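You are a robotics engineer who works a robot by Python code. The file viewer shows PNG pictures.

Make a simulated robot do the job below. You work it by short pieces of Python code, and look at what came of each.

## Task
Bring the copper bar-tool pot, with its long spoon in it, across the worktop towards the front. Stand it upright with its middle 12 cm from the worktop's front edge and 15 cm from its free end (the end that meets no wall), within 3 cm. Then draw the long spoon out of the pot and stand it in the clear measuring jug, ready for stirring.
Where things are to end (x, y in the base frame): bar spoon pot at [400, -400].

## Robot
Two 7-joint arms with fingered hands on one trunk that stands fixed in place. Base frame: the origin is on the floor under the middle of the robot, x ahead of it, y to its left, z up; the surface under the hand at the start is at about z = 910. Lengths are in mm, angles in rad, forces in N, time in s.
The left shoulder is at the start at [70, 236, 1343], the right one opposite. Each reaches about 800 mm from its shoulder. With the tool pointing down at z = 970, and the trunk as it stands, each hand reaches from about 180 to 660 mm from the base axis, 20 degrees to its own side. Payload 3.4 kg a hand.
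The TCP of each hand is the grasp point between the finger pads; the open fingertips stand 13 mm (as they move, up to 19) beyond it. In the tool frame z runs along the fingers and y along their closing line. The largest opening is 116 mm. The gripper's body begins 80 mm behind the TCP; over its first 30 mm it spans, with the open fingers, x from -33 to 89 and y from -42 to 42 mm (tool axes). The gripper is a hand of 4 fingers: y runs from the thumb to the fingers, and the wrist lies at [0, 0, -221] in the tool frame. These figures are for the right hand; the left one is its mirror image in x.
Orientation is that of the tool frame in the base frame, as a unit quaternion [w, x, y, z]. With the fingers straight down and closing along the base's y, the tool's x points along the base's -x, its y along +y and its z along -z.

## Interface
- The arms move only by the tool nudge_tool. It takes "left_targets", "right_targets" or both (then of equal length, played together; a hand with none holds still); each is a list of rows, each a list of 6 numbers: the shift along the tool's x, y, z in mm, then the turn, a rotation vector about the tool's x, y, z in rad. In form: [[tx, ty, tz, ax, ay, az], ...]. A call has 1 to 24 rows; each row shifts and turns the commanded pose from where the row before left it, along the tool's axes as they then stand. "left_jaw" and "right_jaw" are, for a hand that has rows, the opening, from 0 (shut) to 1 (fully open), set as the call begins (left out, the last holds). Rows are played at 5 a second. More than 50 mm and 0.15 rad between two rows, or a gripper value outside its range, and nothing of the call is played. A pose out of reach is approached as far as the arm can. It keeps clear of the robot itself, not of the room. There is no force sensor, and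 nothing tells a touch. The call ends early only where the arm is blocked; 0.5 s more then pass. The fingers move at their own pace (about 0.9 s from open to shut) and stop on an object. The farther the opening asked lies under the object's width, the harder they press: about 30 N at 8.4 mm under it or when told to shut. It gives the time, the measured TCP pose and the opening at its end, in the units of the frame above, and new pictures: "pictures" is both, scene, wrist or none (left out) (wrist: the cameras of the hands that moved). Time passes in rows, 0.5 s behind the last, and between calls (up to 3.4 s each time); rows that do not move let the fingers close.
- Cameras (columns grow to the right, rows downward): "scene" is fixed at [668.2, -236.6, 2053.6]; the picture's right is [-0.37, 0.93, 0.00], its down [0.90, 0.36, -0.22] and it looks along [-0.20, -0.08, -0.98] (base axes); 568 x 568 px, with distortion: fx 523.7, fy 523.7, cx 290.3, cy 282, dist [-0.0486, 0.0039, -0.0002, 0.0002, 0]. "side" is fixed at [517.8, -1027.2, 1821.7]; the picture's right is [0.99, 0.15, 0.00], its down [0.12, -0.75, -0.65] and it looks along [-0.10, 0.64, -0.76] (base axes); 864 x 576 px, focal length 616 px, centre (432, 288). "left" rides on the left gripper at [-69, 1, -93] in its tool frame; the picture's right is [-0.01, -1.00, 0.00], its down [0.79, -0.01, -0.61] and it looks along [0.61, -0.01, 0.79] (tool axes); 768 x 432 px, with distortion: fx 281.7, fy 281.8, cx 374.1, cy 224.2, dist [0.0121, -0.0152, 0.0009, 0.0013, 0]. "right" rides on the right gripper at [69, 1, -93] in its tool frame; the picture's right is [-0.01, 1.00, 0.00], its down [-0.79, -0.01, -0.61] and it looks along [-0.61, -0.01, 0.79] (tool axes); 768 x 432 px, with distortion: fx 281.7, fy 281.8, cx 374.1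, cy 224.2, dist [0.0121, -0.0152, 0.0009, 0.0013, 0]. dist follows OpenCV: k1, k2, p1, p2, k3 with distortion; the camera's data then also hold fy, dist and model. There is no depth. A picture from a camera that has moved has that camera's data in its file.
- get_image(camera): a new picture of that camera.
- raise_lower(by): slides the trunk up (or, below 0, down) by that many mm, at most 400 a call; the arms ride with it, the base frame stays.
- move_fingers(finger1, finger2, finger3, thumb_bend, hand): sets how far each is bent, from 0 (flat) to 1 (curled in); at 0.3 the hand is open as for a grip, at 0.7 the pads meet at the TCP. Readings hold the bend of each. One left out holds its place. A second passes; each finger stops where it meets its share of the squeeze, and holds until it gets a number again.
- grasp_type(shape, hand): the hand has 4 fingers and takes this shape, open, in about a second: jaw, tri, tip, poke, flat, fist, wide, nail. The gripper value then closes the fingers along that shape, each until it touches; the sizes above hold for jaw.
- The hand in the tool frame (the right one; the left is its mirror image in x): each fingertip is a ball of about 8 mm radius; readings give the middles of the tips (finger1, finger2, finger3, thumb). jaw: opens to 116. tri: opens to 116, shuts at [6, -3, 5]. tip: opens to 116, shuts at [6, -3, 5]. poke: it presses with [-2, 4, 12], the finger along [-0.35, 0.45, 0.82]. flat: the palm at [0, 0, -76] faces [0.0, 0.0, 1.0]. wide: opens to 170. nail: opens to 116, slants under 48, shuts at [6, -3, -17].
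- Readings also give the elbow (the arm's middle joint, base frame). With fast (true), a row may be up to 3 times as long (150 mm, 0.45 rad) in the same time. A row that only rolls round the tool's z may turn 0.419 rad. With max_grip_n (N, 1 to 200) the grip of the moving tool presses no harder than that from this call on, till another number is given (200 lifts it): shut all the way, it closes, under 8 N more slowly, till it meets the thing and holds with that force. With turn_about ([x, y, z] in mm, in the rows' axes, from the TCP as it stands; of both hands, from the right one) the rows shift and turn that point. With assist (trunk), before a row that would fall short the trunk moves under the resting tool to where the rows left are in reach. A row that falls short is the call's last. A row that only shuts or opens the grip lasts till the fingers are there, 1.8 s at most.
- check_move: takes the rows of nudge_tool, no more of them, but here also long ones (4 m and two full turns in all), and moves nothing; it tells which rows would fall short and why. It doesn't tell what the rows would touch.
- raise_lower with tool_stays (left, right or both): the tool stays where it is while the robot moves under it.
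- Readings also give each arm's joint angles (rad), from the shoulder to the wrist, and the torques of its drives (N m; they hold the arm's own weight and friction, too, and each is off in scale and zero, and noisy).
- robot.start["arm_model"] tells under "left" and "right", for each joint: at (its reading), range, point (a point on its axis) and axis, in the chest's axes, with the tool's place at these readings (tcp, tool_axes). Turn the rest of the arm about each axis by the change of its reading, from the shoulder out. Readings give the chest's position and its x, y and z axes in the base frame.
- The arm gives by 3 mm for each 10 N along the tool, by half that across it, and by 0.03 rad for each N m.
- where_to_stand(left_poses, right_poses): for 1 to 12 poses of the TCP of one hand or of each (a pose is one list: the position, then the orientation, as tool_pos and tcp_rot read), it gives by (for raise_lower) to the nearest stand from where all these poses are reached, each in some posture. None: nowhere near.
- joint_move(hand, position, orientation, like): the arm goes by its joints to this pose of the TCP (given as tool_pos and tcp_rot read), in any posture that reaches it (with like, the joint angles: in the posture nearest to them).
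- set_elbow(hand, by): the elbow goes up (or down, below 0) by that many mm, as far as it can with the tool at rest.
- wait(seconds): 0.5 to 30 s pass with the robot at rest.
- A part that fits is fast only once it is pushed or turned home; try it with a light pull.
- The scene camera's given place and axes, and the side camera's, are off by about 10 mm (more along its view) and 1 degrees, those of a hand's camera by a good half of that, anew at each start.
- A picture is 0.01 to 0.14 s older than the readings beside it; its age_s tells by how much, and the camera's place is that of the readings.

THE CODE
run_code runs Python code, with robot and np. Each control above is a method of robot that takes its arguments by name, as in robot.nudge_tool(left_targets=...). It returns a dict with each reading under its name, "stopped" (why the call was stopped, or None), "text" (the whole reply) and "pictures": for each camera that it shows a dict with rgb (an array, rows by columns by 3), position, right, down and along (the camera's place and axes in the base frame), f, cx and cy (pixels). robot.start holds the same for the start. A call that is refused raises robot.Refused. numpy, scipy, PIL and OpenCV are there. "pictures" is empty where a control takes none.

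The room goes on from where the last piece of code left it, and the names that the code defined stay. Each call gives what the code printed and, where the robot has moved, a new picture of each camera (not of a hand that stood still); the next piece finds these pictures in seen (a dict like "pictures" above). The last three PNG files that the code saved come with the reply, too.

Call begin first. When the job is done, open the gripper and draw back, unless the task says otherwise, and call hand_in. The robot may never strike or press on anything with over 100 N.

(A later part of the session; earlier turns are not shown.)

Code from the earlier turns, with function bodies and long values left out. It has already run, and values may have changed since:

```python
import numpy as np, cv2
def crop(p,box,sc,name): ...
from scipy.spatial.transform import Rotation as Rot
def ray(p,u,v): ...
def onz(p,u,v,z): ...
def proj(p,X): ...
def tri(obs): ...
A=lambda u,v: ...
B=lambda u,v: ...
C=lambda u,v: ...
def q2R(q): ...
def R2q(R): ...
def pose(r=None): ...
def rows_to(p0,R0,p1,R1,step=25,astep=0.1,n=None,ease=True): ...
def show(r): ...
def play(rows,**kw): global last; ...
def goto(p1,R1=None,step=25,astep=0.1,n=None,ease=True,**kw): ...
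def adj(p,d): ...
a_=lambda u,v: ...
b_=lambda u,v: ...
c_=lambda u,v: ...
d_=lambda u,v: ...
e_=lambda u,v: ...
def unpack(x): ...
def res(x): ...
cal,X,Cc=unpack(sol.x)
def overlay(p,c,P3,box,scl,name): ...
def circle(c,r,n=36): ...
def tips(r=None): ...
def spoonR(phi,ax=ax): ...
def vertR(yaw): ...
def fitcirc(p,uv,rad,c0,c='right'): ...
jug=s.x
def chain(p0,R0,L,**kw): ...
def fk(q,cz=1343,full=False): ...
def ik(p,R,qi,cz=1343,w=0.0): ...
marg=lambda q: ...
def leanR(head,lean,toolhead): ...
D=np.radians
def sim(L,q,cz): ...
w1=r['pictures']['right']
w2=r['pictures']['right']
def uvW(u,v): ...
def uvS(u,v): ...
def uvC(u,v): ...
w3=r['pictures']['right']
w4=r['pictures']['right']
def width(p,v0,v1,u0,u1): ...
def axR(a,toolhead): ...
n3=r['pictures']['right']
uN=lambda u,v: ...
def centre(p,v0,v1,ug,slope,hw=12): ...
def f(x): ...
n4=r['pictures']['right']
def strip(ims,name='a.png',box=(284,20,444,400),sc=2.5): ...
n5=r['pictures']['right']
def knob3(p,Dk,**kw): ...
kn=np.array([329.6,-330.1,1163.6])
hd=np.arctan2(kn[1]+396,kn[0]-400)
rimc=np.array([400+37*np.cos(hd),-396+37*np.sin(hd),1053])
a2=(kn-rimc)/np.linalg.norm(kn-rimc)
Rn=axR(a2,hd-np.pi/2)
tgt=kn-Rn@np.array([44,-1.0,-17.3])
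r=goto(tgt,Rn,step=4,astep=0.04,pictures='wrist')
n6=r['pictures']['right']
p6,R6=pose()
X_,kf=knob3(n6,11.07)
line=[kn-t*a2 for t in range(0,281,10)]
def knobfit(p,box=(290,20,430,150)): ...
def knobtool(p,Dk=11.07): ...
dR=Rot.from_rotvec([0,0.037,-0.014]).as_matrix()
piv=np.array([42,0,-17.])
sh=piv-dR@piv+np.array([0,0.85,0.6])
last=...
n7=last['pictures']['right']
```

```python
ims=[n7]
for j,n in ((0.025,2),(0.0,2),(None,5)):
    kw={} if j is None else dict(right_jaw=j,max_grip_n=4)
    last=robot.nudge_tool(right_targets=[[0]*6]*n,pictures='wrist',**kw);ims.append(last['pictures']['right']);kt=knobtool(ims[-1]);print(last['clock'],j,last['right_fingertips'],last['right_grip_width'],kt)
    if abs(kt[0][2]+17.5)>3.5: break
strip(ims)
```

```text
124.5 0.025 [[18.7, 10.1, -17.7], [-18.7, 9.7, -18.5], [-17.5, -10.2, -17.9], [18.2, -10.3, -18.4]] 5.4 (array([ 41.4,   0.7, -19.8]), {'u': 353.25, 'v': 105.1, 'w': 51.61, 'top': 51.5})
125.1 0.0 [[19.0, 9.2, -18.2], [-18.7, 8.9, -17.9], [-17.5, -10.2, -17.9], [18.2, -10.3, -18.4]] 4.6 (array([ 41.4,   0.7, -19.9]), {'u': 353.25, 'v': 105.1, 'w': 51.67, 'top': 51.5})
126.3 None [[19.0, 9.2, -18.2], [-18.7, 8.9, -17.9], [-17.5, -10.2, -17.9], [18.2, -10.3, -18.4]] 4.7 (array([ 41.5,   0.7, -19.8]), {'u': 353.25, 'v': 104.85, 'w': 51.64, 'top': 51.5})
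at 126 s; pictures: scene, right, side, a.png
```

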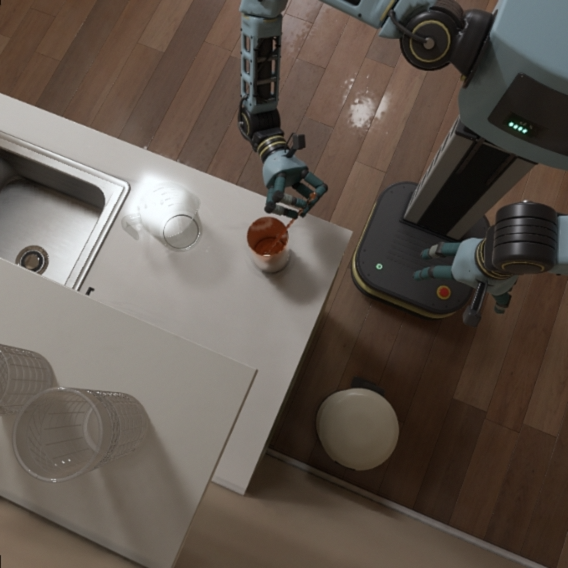

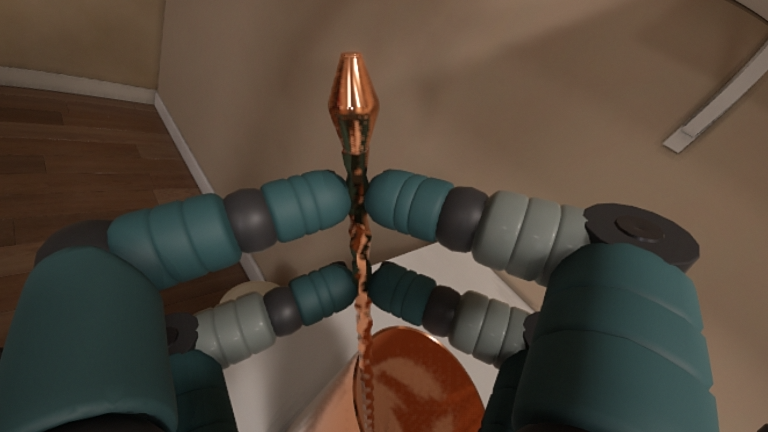

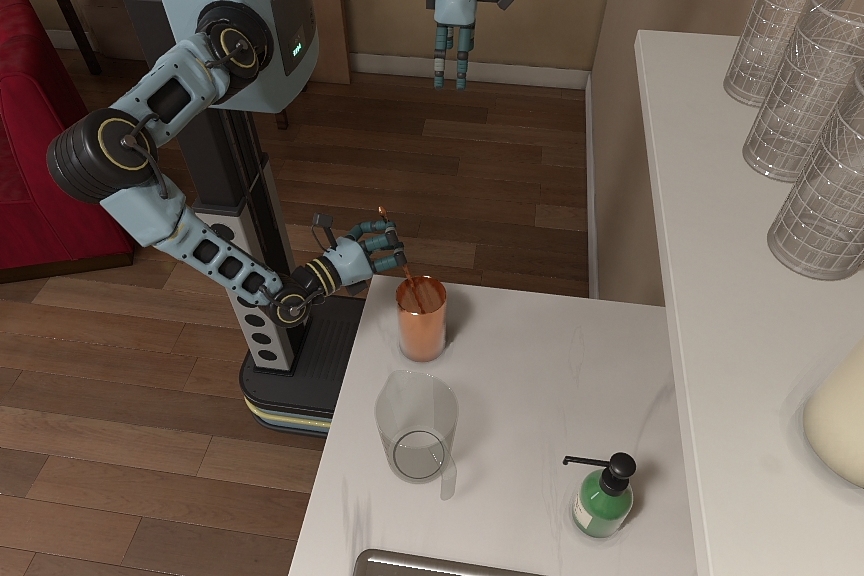

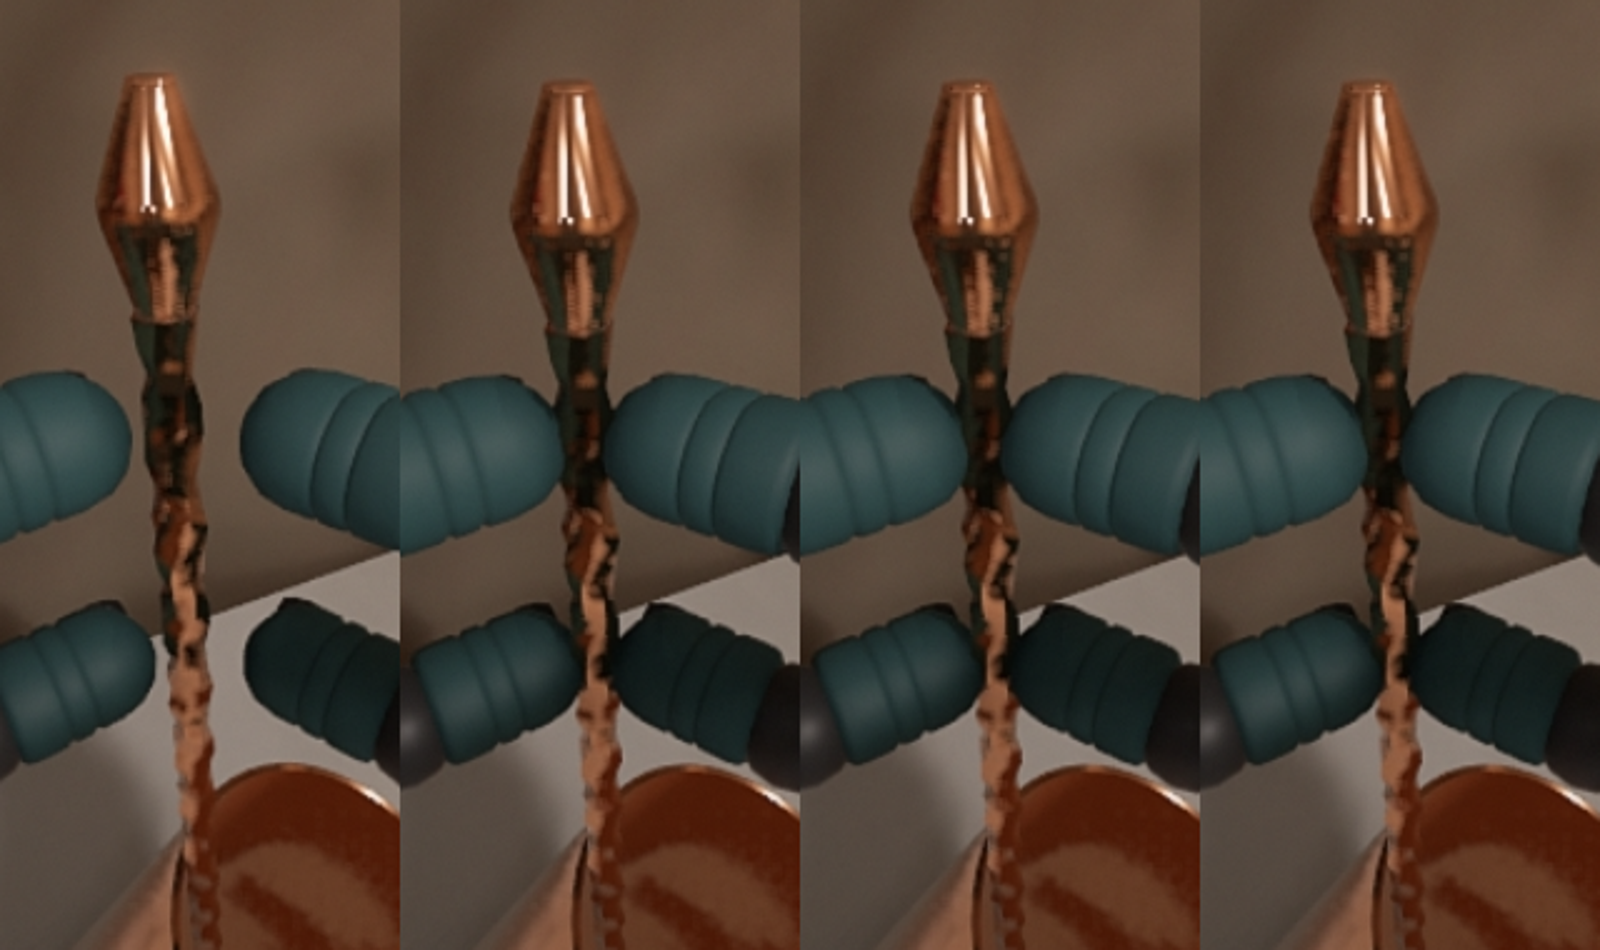

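```python
pS0,RS0=pose()
ims=[ims[-1]]
last=robot.nudge_tool(right_targets=[[1,0.1,0,0,0,0],[2,0.3,0,0,0,0],[3,0.5,0,0,0,0],[3,0.5,0,0,0,0],[3,0.5,0,0,0,0]],pictures='wrist');show(last);ims.append(last['pictures']['right']);print(knobtool(ims[-1]),last['right_fingertips'])
last=robot.nudge_tool(right_targets=[[0]*6]*12,pictures='wrist');ims.append(last['pictures']['right']);print(knobtool(ims[-1]),last['right_fingertips'],last['right_grip_width'])
strip(ims,box=(284,20,444,432))
```

```text
t 127.8 stopped None pos [ 354.  -328.7 1138.6] x [-0.375  0.306  0.875] z [0.676 0.736 0.032] w 5.1 
  q [0.621, 1.871, -1.616, 2.018, 0.696, 1.108, 1.407] elbow [39.3, -506.4, 1390.4] chest [1.5, -3.2, 1344.3] 
  tq [2.91, 8.72, 3.52, 0.8, 0.21, 0.94, 0.08]
(array([ 41.4,   0.7, -19.7]), {'u': 353.5, 'v': 105.1, 'w': 51.47, 'top': 52.0}) [[19.0, 9.2, -18.2], [-18.7, 8.9, -17.9], [-17.5, -10.2, -17.9], [18.2, -10.3, -18.4]]
(array([ 41.3,   0.3, -19.8]), {'u': 351.25, 'v': 105.85, 'w': 51.53, 'top': 52.25}) [[19.1, 8.6, -18.9], [-18.7, 8.9, -17.9], [-17.5, -10.2, -17.9], [18.2, -10.3, -18.4]] 5.1
at 130 s; pictures: scene, right, side, a.png
```

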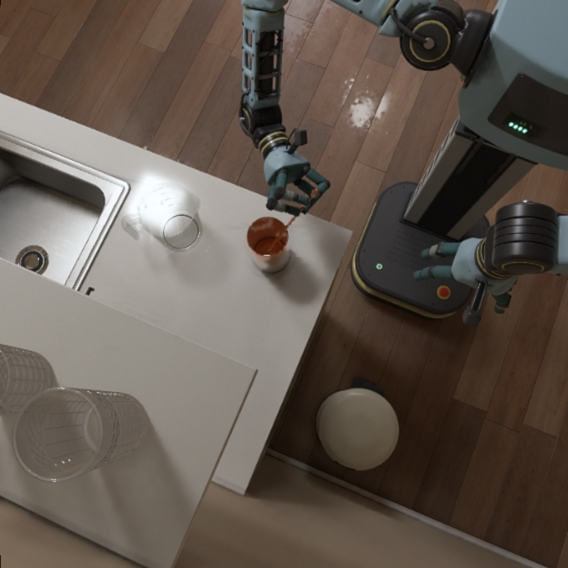

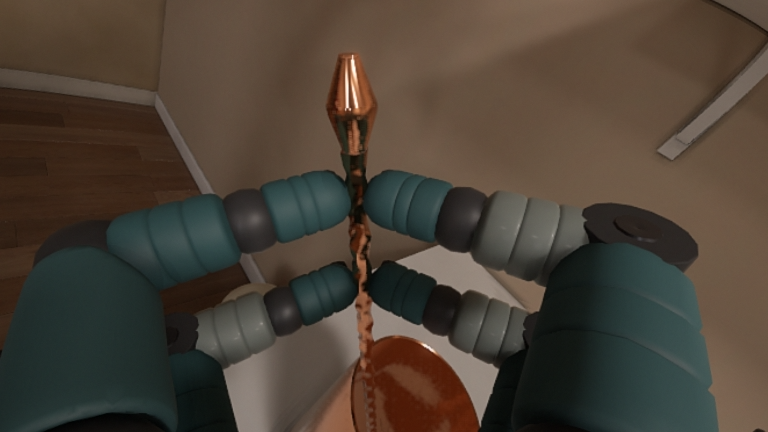

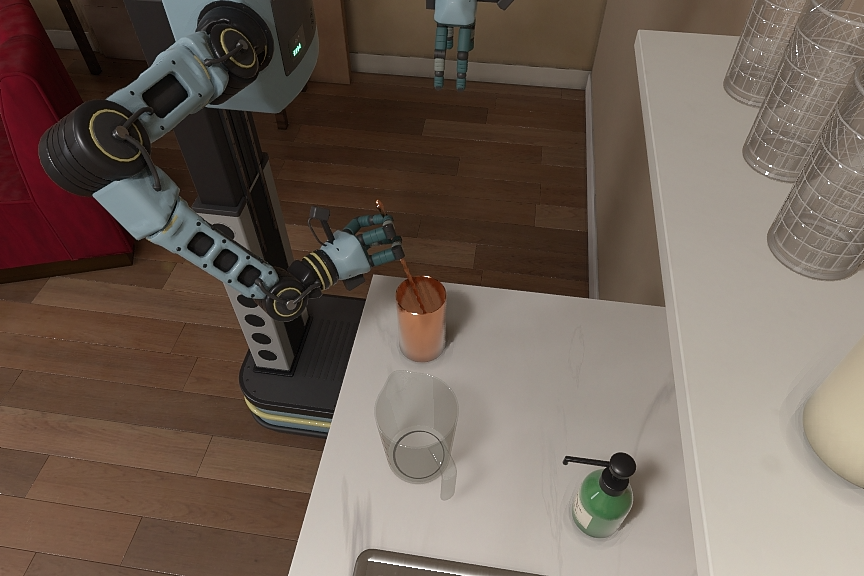

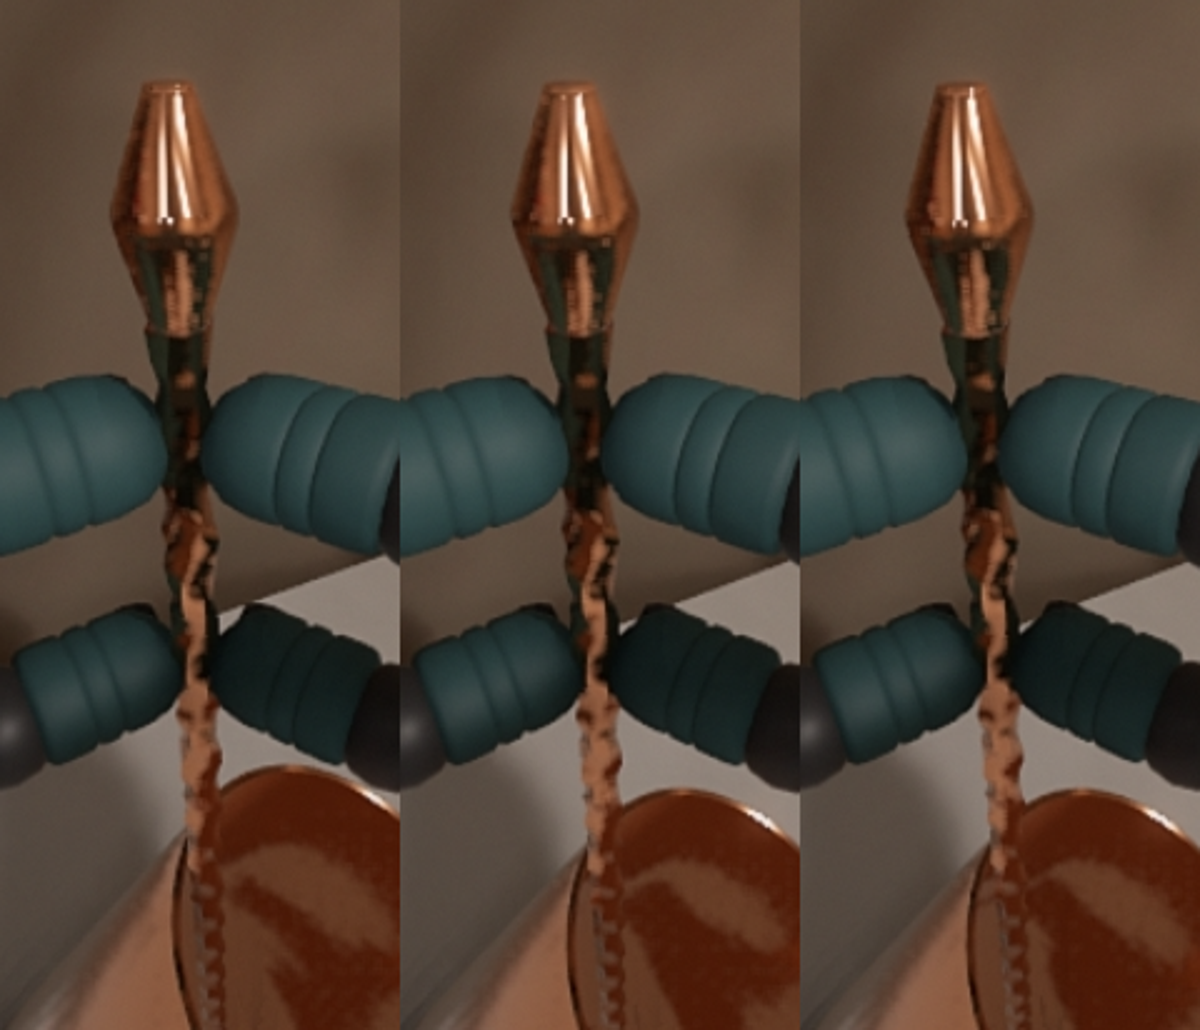

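```python
FT=np.array([-243,0,-18.])
def footrows(f1,R1,n,pt=FT):
    p0,R0=pose();f0=p0+R0@pt;rv=Rot.from_matrix(R0.T@R1).as_rotvec();rows=[];p,R=p0,R0
    for i in range(1,n+1):
        s=i/n;s=3*s*s-2*s**3
        Rn_=R0@Rot.from_rotvec(rv*s).as_matrix();pn=f0+(np.array(f1)-f0)*s-Rn_@pt
        rows.append([float(x) for x in np.r_[R.T@(pn-p),Rot.from_matrix(R.T@Rn_).as_rotvec()]]);p,R=pn,Rn_
    return rows
p0,R0=pose();print('foot',p0+R0@FT)
rows=footrows([400,-396,935],vertR(D(40)),22)
print(robot.check_move(right_targets=rows)['text'])
r=play(rows,pictures='wrist');print(knobtool(r['pictures']['right']),r['right_fingertips'])
```

```text
foot [ 433.265 -415.881  925.314]
every row is in reach
right fingertips at the last pose, as now bent (base frame): [[407.0, -403.0, 1198.0], [408.0, -402.0, 1160.0], [396.0, -388.0, 1160.0], [396.0, -388.0, 1198.0]]
t 135.0 stopped None pos [ 416.  -383.4 1177.4] x [-0.001  0.003  1.   ] z [ 0.764  0.645 -0.001] w 4.8 
  q [0.632, 1.916, -1.435, 1.937, 0.766, 0.997, 2.096] elbow [36.3, -502.5, 1398.7] chest [1.6, -3.4, 1343.8] 
  tq [2.79, 8.27, 4.71, -0.27, 0.32, 0.85, 0.04]
(array([ 41.3,   0.1, -20.1]), {'u': 350.625, 'v': 105.85, 'w': 51.72, 'top': 52.5}) [[18.5, 8.8, -18.1], [-18.7, 8.9, -17.9], [-17.5, -10.2, -17.9], [18.2, -10.3, -18.4]]
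at 135 s; pictures: scene, right, side
```

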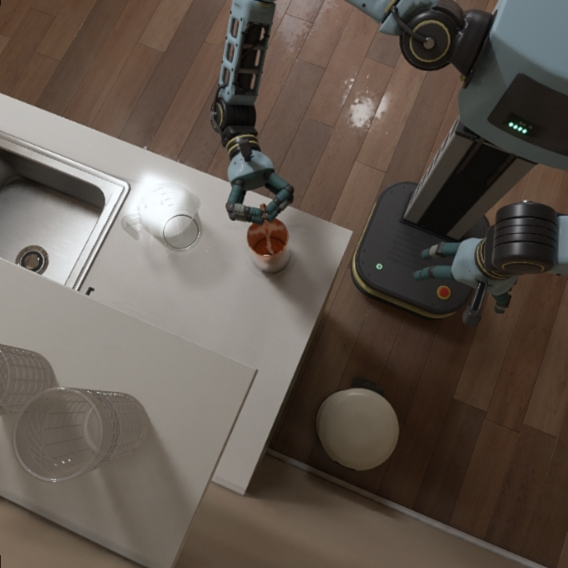

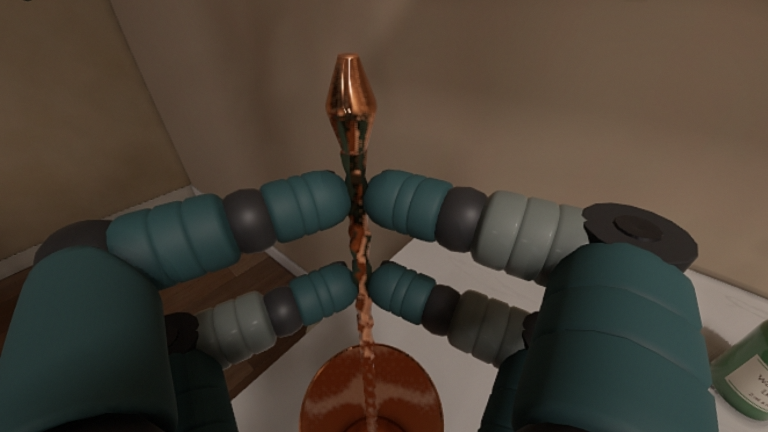

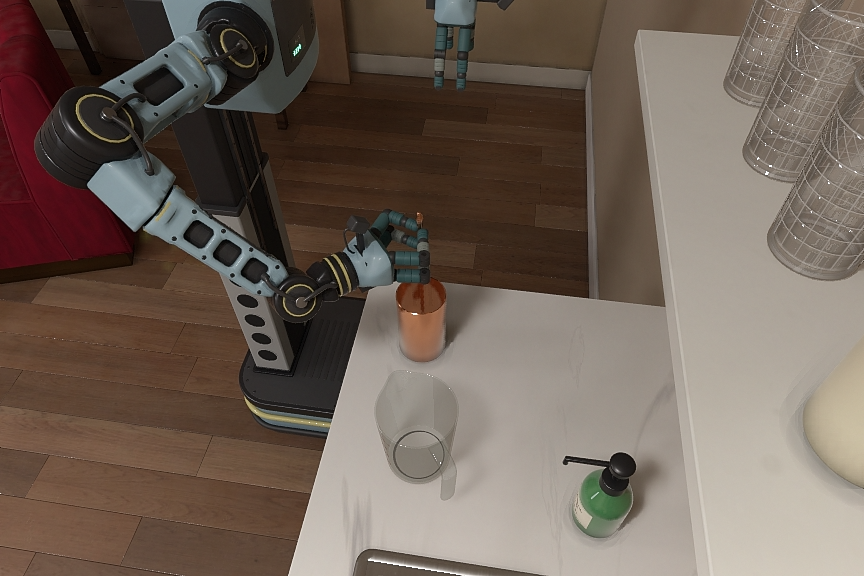

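```python
def P_(f,R):return (np.array(f,float)-R@FT,R)
Rj=leanR(D(68),D(32),D(-22));dj=np.array([np.cos(D(68)),np.sin(D(68)),0]);jc=np.array([430.5,-608.5,0])
L=[pose(),P_([400,-396,1092],vertR(D(40))),P_(jc+[0,0,1092],vertR(D(15))),P_(jc+[0,0,935],vertR(D(5))),P_(jc-38*dj+[0,0,917],Rj)]
L.append((L[-1][0]-70*Rj[:,2],Rj))
sim(L,np.array(last['right_joint angles']),1343)
print(robot.check_move(right_targets=chain(*L[0],L[1:],n=4))['text'])
r=play(footrows([400,-396,1092],vertR(D(40)),22),pictures='wrist');print(knobtool(r['pictures']['right']),r['right_fingertips'])
s7=robot.get_image(camera='side')['pictures']['side'];c7=robot.get_image(camera='scene')['pictures']['scene'];p7,R7=pose()
line=[p7+R7@(FT+[t,0,0]) for t in range(0,290,20)]
overlay(s7,'side',line,(350,110,490,330),5,'b.png');overlay(c7,'scene',line,(210,150,320,280),7,'c.png')
```

```text
[ 0.25  1.94 -1.16  1.93  0.91  1.09  2.  ] 0.59 0.0 [  64. -501. 1420.]
   [ 0.66  2.28 -1.13  2.1   0.77  0.96  2.49] 0.28 0.0 0.1 [ -18. -461. 1477.]
   [ 0.39  2.17 -1.11  1.54  1.03  1.02  2.52] 0.29 0.0 0.11 [  32. -478. 1471.]
   [ 0.32  1.89 -1.28  1.56  1.35  1.01  2.01] 0.44 0.0 0.09 [  60. -505. 1402.]
   [ 0.33  1.67 -1.18  1.97  2.26  1.09  0.4 ] 0.54 0.0 0.3 [  81. -512. 1349.]
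   [ 0.39  1.79 -1.42  2.17  2.19  1.28  0.43] 0.34 0.0 0.05 [  63. -510. 1375.]
every row is in reach
right fingertips at the last pose, as now bent (base frame): [[400.0, -497.0, 1146.0], [393.0, -515.0, 1114.0], [399.0, -500.0, 1104.0], [406.0, -482.0, 1136.0]]
t 139.9 stopped None pos [ 414.5 -385.1 1335.3] x [-0.001  0.003  1.   ] z [ 0.764  0.645 -0.001] w 4.7 
  q [0.675, 2.286, -1.124, 2.103, 0.766, 0.953, 2.501] elbow [-19.0, -456.4, 1476.9] chest [1.6, -2.3, 1343.3] 
  tq [1.78, 7.06, 5.06, -2.04, 0.61, 0.5, 0.04]
(array([ 40.5,  -0.2, -19.3]), {'u': 349.625, 'v': 108.85, 'w': 50.75, 'top': 52.75}) [[18.5, 8.8, -18.1], [-18.8, 9.8, -17.9], [-20.0, -8.7, -17.7], [18.2, -10.3, -18.4]]
at 140 s; pictures: scene, right, side, b.png, c.png
```

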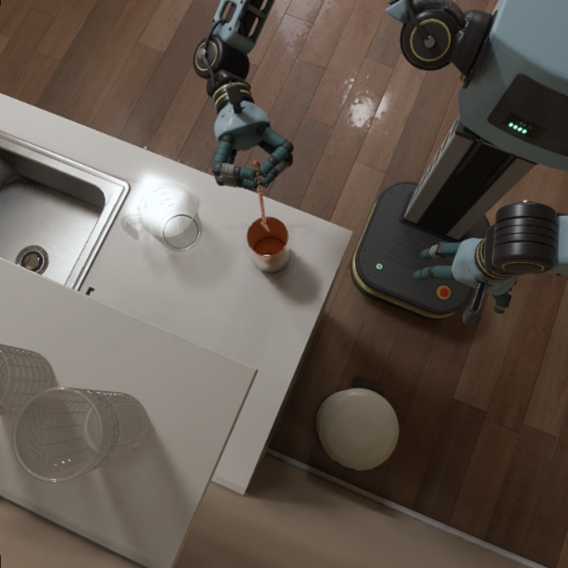

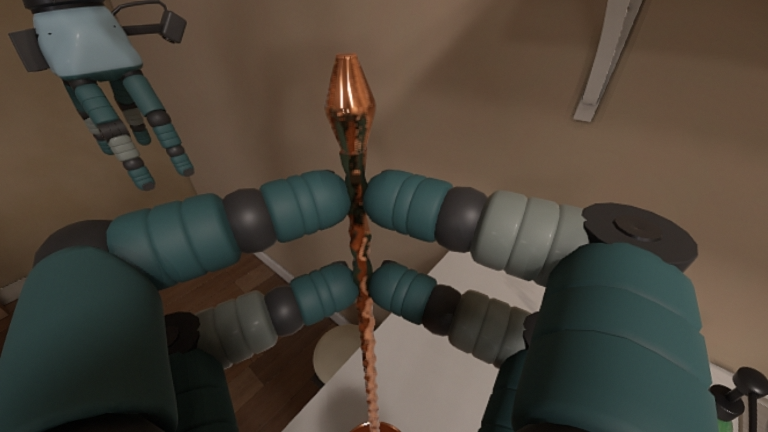

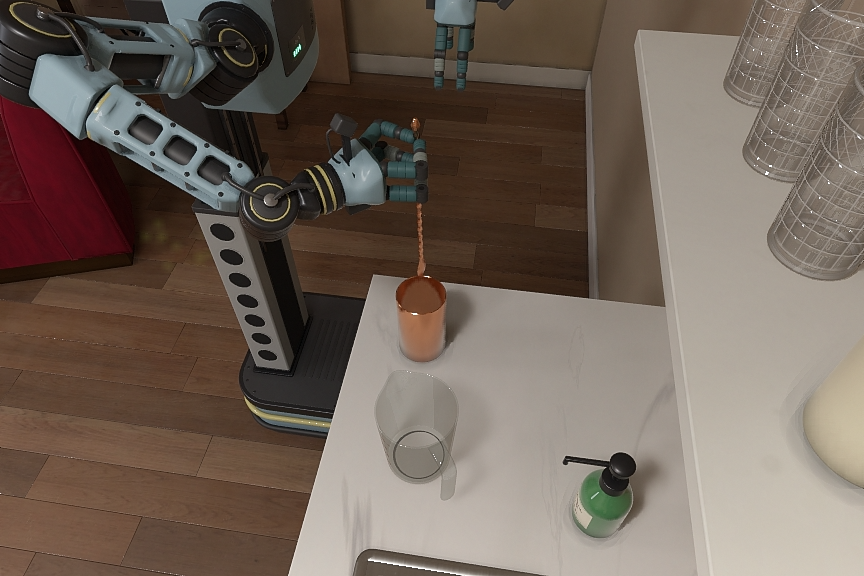

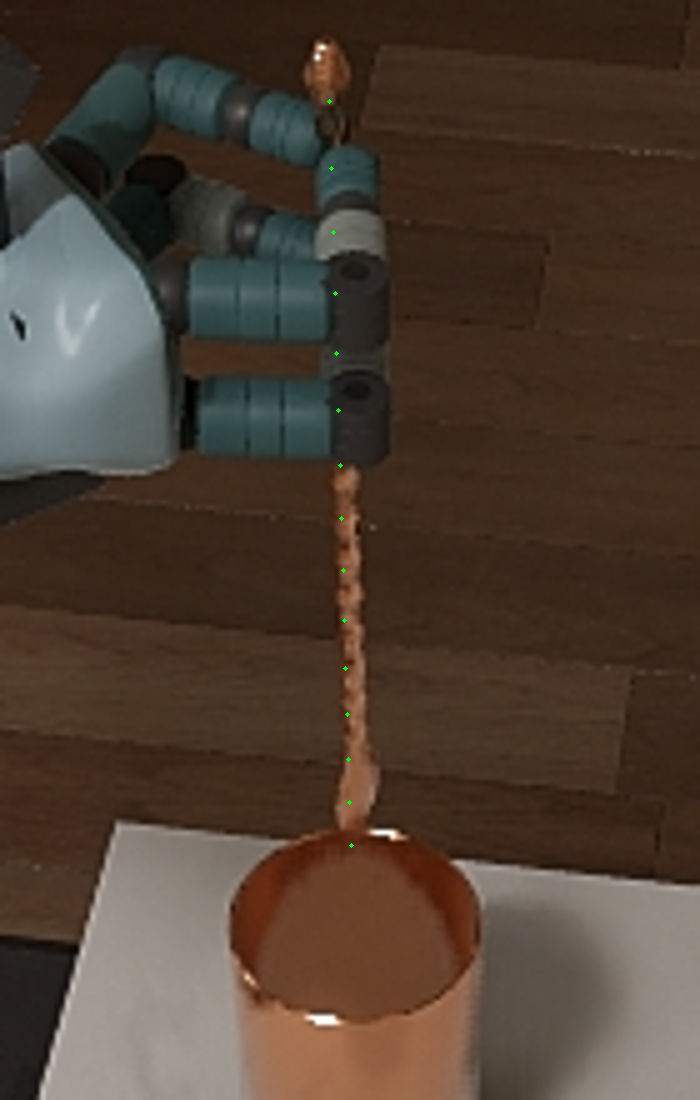

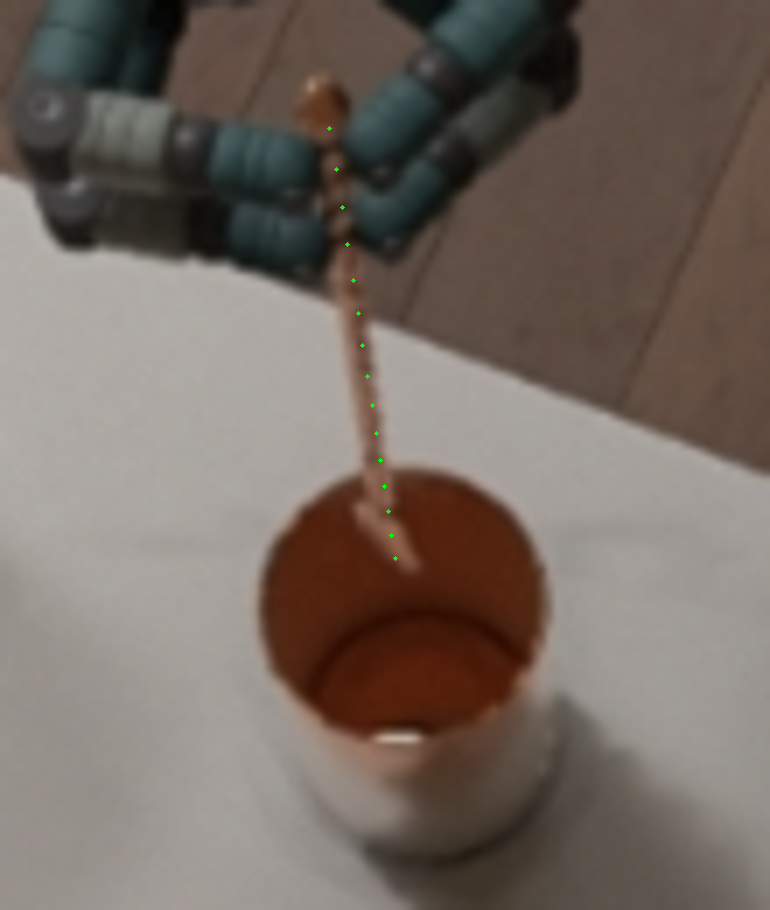

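```python
r=play(footrows(jc+[0,0,1090],vertR(D(15)),24),pictures='wrist');print(knobtool(r['pictures']['right']),r['right_fingertips'])
s8=robot.get_image(camera='side')['pictures']['side'];c8=robot.get_image(camera='scene')['pictures']['scene'];p8,R8=pose()
line=[p8+R8@(FT+[t,0,0]) for t in range(0,290,20)];print(line[0])
overlay(s8,'side',line+circle(jug[:3],jug[3]),(340,230,500,510),4,'b.png');overlay(c8,'scene',line+circle(jug[:3],jug[3]),(90,100,220,270),6,'c.png')
```

```text
t 145.3 stopped None pos [ 447.8 -604.9 1332.9] x [ 0.006 -0.002  1.   ] z [ 0.966  0.258 -0.005] w 4.5 
  q [0.607, 2.126, -1.173, 1.557, 0.857, 0.915, 2.594] elbow [11.2, -483.0, 1450.6] chest [1.7, -2.8, 1343.3] 
  tq [2.24, 10.26, 5.57, -2.67, 0.63, 0.47, 0.04]
(array([ 41.2,   0.3, -19.7]), {'u': 351.25, 'v': 105.85, 'w': 51.39, 'top': 52.25}) [[18.7, 9.2, -18.7], [-19.3, 8.5, -18.3], [-20.0, -8.7, -17.7], [18.2, -10.3, -18.4]]
[ 428.957 -609.042 1089.999]
at 145 s; pictures: scene, right, side, b.png, c.png
```

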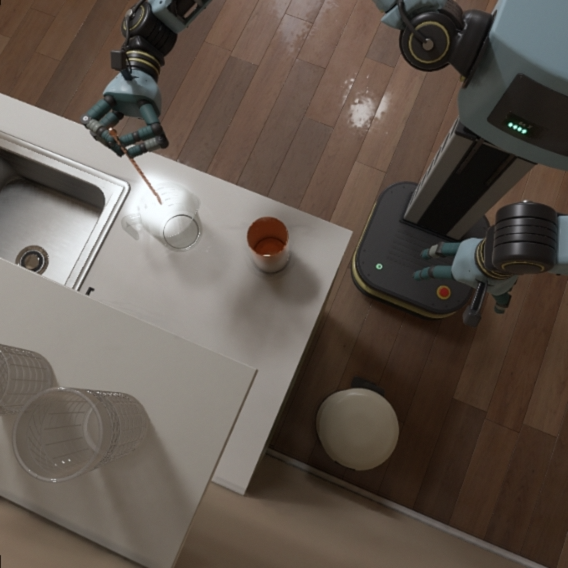

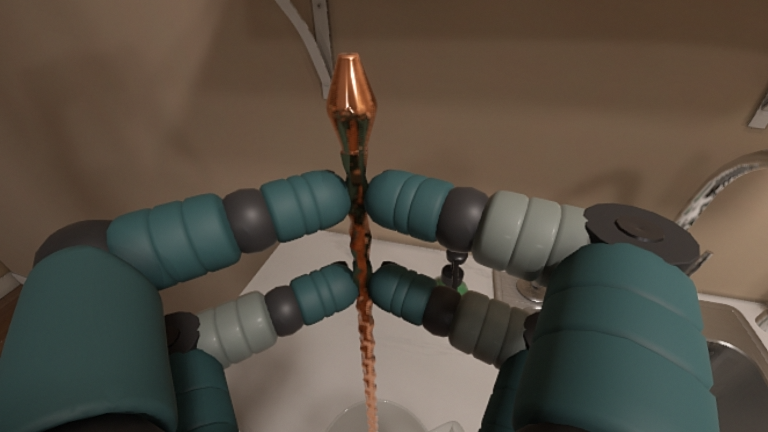

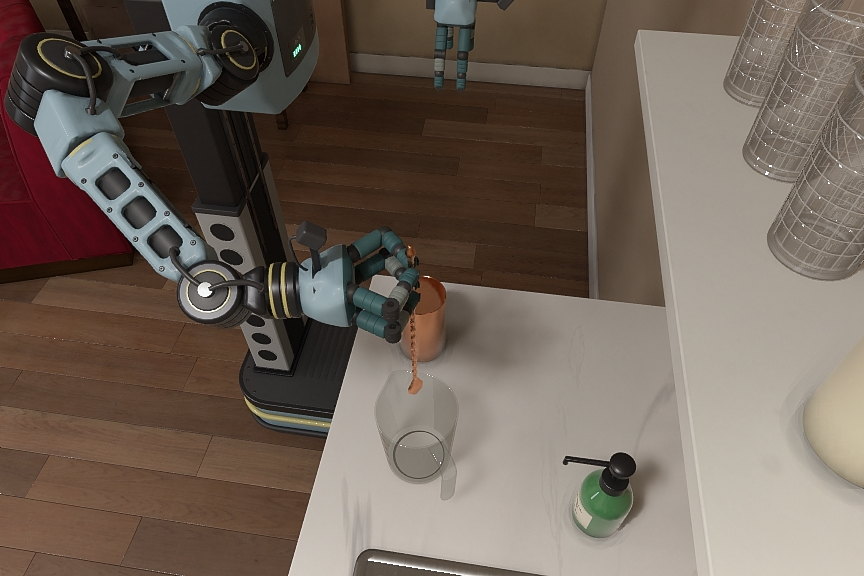

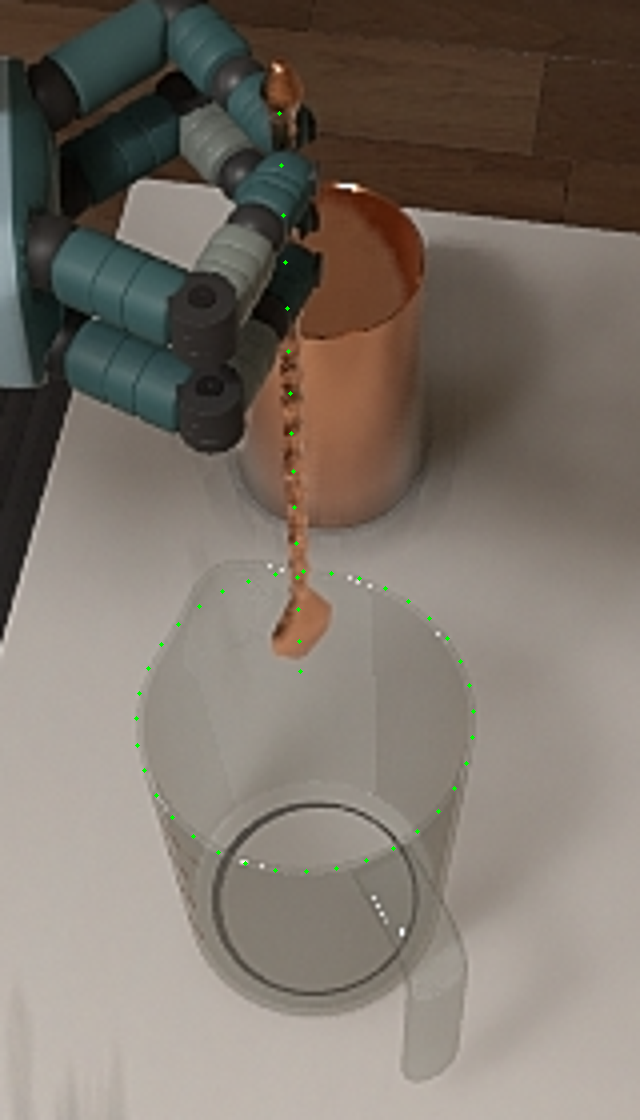

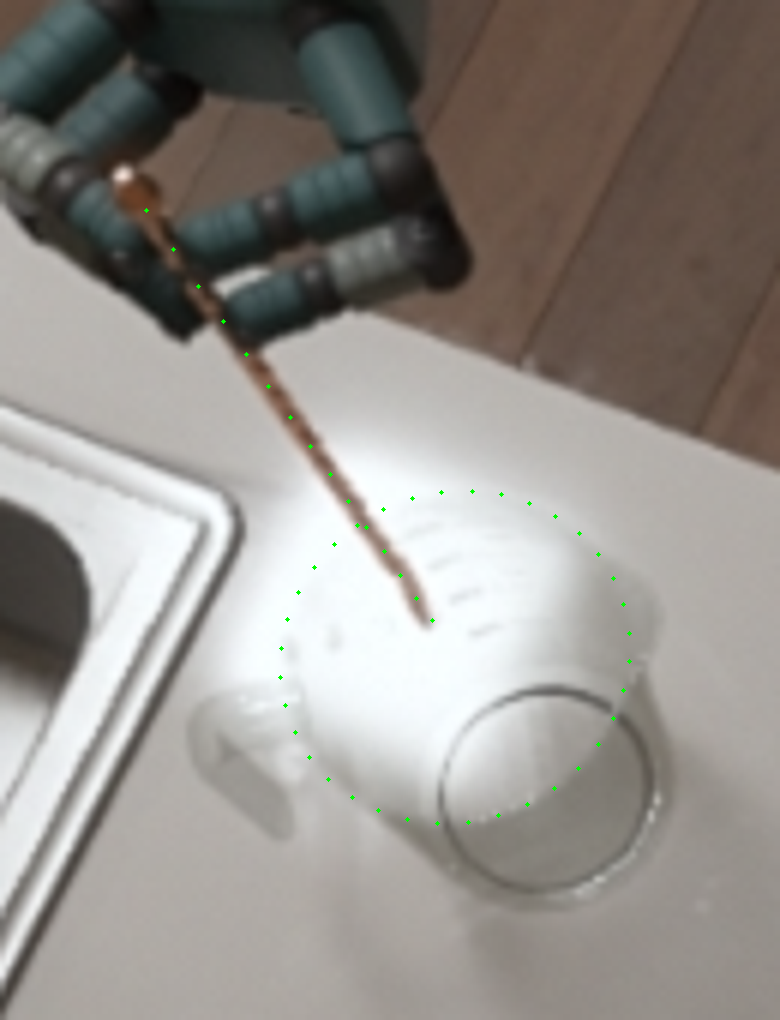

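```python
r=play(footrows(jc+[0,0,938],vertR(D(5)),20),pictures='wrist');print(knobtool(r['pictures']['right']))
r=play(footrows(jc-34*dj+[0,0,923],leanR(D(68),D(30),D(-22)),24),pictures='wrist');print(knobtool(r['pictures']['right']),r['right_fingertips'])
def look():
    s8=robot.get_image(camera='side')['pictures']['side'];c8=robot.get_image(camera='scene')['pictures']['scene'];p8,R8=pose()
    line=[p8+R8@(FT+[t,0,0]) for t in range(0,290,20)];f_=line[0];at=f_+R8[:,0]*(1059-f_[2])/R8[2,0];print('foot',f_,np.linalg.norm((f_-jc)[:2]),'r at rim',np.linalg.norm((at-jc)[:2]))
    overlay(s8,'side',line,(350,260,510,510),4,'b.png');overlay(c8,'scene',line,(120,150,260,280),6,'c.png')
look()
```

```text
t 149.6 stopped None pos [ 447.8 -606.2 1179.6] x [-0.001 -0.003  1.   ] z [0.996 0.093 0.002] w 4.4 
  q [0.73, 1.887, -1.545, 1.583, 1.199, 0.897, 2.047] elbow [31.8, -503.8, 1388.1] chest [1.6, -3.4, 1342.8] 
  tq [2.65, 9.33, 4.63, -1.53, 0.35, 0.82, 0.0]
(array([ 41.1,   0.5, -19.5]), {'u': 352.625, 'v': 106.1, 'w': 51.22, 'top': 53.0})
t 154.7 stopped None pos [ 480.4 -534.6 1134.8] x [0.192 0.461 0.867] z [ 0.924 -0.382 -0.001] w 4.5 
  q [0.873, 1.703, -1.658, 2.005, 2.269, 1.033, 0.374] elbow [61.4, -511.6, 1349.1] chest [1.9, -2.9, 1342.7] 
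  tq [4.02, 6.6, 4.76, 0.52, -0.44, 0.78, 0.0]
(array([ 41.1,   0.6, -19. ]), {'u': 353.0, 'v': 105.35, 'w': 50.89, 'top': 53.75}) [[19.1, 8.0, -18.9], [-19.3, 8.5, -18.3], [-20.0, -8.7, -17.7], [19.1, -8.9, -18.6]]
foot [ 417.175 -639.654  924.231] 33.88366536720287 r at rim 43.70998979627636
at 155 s; pictures: scene, right, side, b.png, c.png
```

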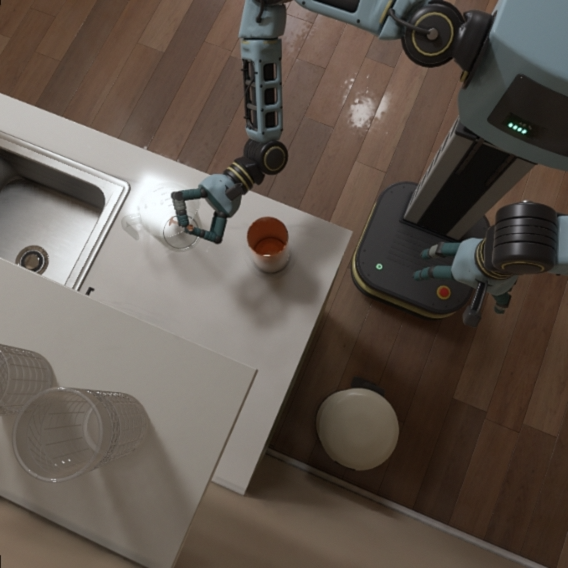

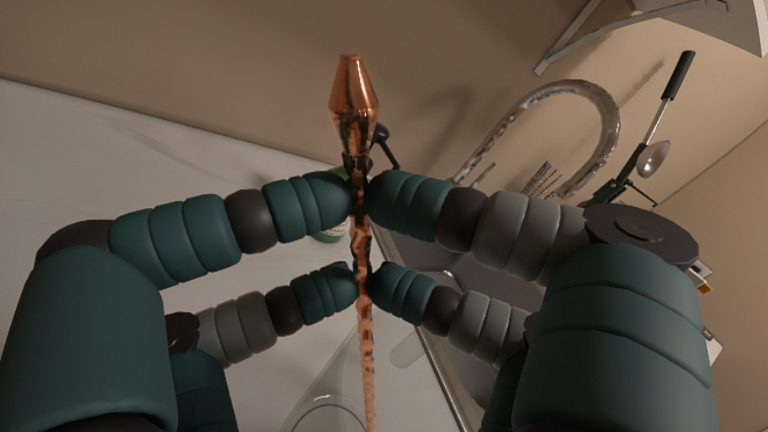

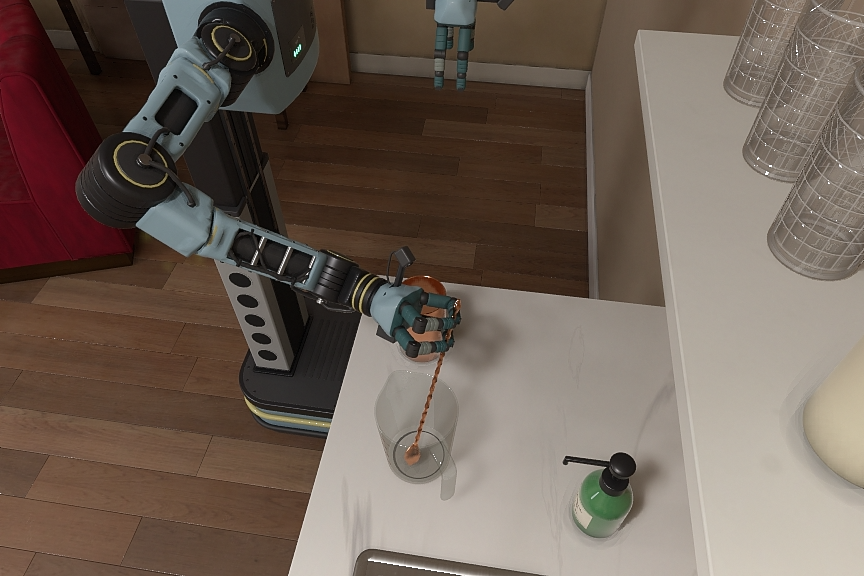

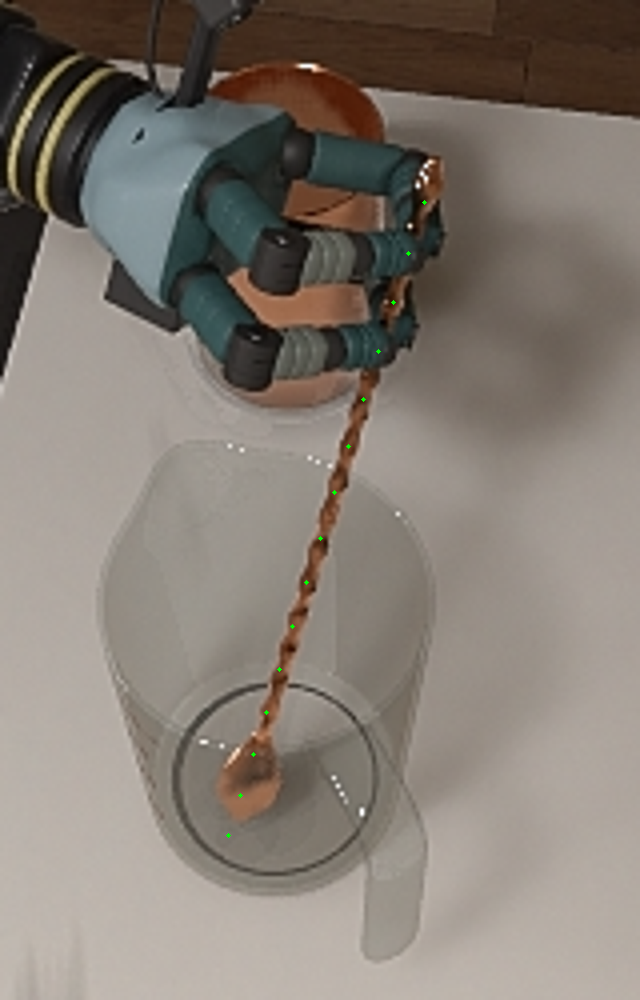

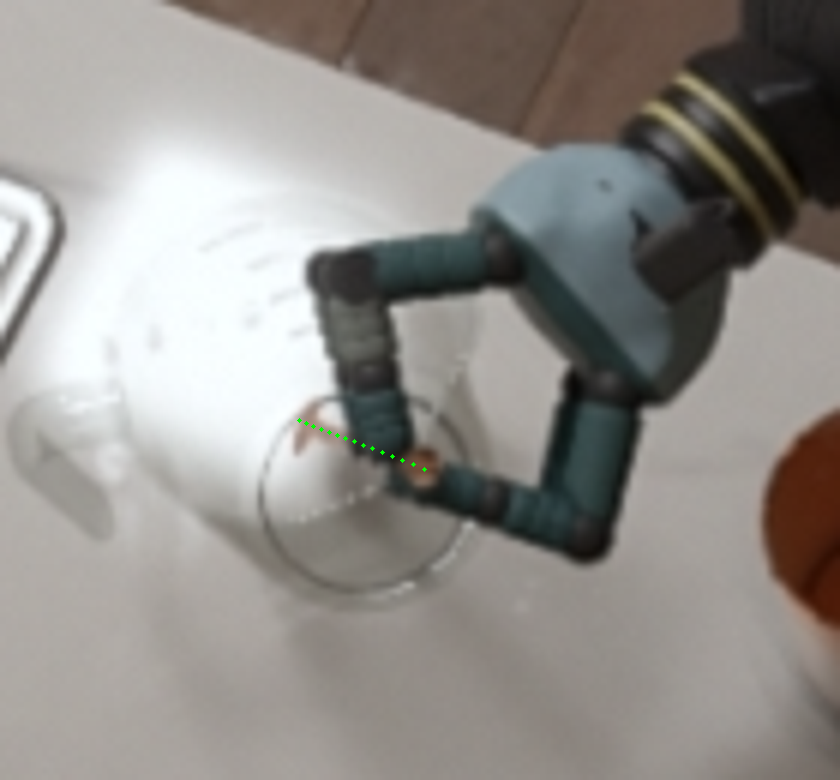

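```python
Rf=leanR(D(68),D(32.2),D(-22))
r=play(footrows(jc-38*dj+[0,0,917],Rf,8),pictures='wrist');k0=knobtool(r['pictures']['right']);print(k0);ims=[r['pictures']['right']]
for i in range(4):
    p,Rr=pose();d=Rr.T@np.r_[-0.9*dj[:2],-1.5]
    last=robot.nudge_tool(right_targets=[[float(a) for a in d]+[0,0,0],[0]*6],pictures='wrist');ims.append(last['pictures']['right']);k1=knobtool(ims[-1]);p,Rr=pose();print((p+Rr@FT).round(1),k1)
    if abs(k1[1]['top']-k0[1]['top'])>1.5 or abs(k1[1]['u']-k0[1]['u'])>1.5: break
strip(ims,box=(304,20,424,432),sc=2.3);look()
```

```text
t 156.8 stopped None pos [ 481.2 -530.2 1122.6] x [0.197 0.496 0.846] z [ 0.928 -0.373  0.002] w 4.5 
  q [0.853, 1.669, -1.67, 1.977, 2.241, 1.058, 0.356] elbow [69.4, -509.6, 1340.6] chest [1.8, -2.9, 1342.7] 
  tq [4.47, 6.58, 4.51, 0.25, -0.54, 0.8, 0.07]
(array([ 40.5,   3.6, -31.6]), {'u': 365.125, 'v': 128.35, 'w': 60.31, 'top': 53.75})
[ 417.5 -644.6  914.6] (array([ 40.8,   3.5, -31.9]), {'u': 364.75, 'v': 127.1, 'w': 60.86, 'top': 53.5})
[ 417.6 -645.8  913.3] (array([ 41.1,   3.6, -32.3]), {'u': 364.75, 'v': 126.35, 'w': 61.39, 'top': 53.5})
[ 417.5 -646.6  913.2] (array([ 41.6,   3.6, -32.9]), {'u': 364.75, 'v': 124.85, 'w': 62.39, 'top': 53.5})
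[ 416.7 -647.1  913.5] (array([ 41.9,   3.5, -33. ]), {'u': 364.0, 'v': 123.1, 'w': 62.75, 'top': 53.5})
foot [ 416.696 -647.085  913.502] 40.97974096336497 r at rim 50.95255404965706
at 159 s; pictures: scene, right, side, a.png, b.png, c.png
```

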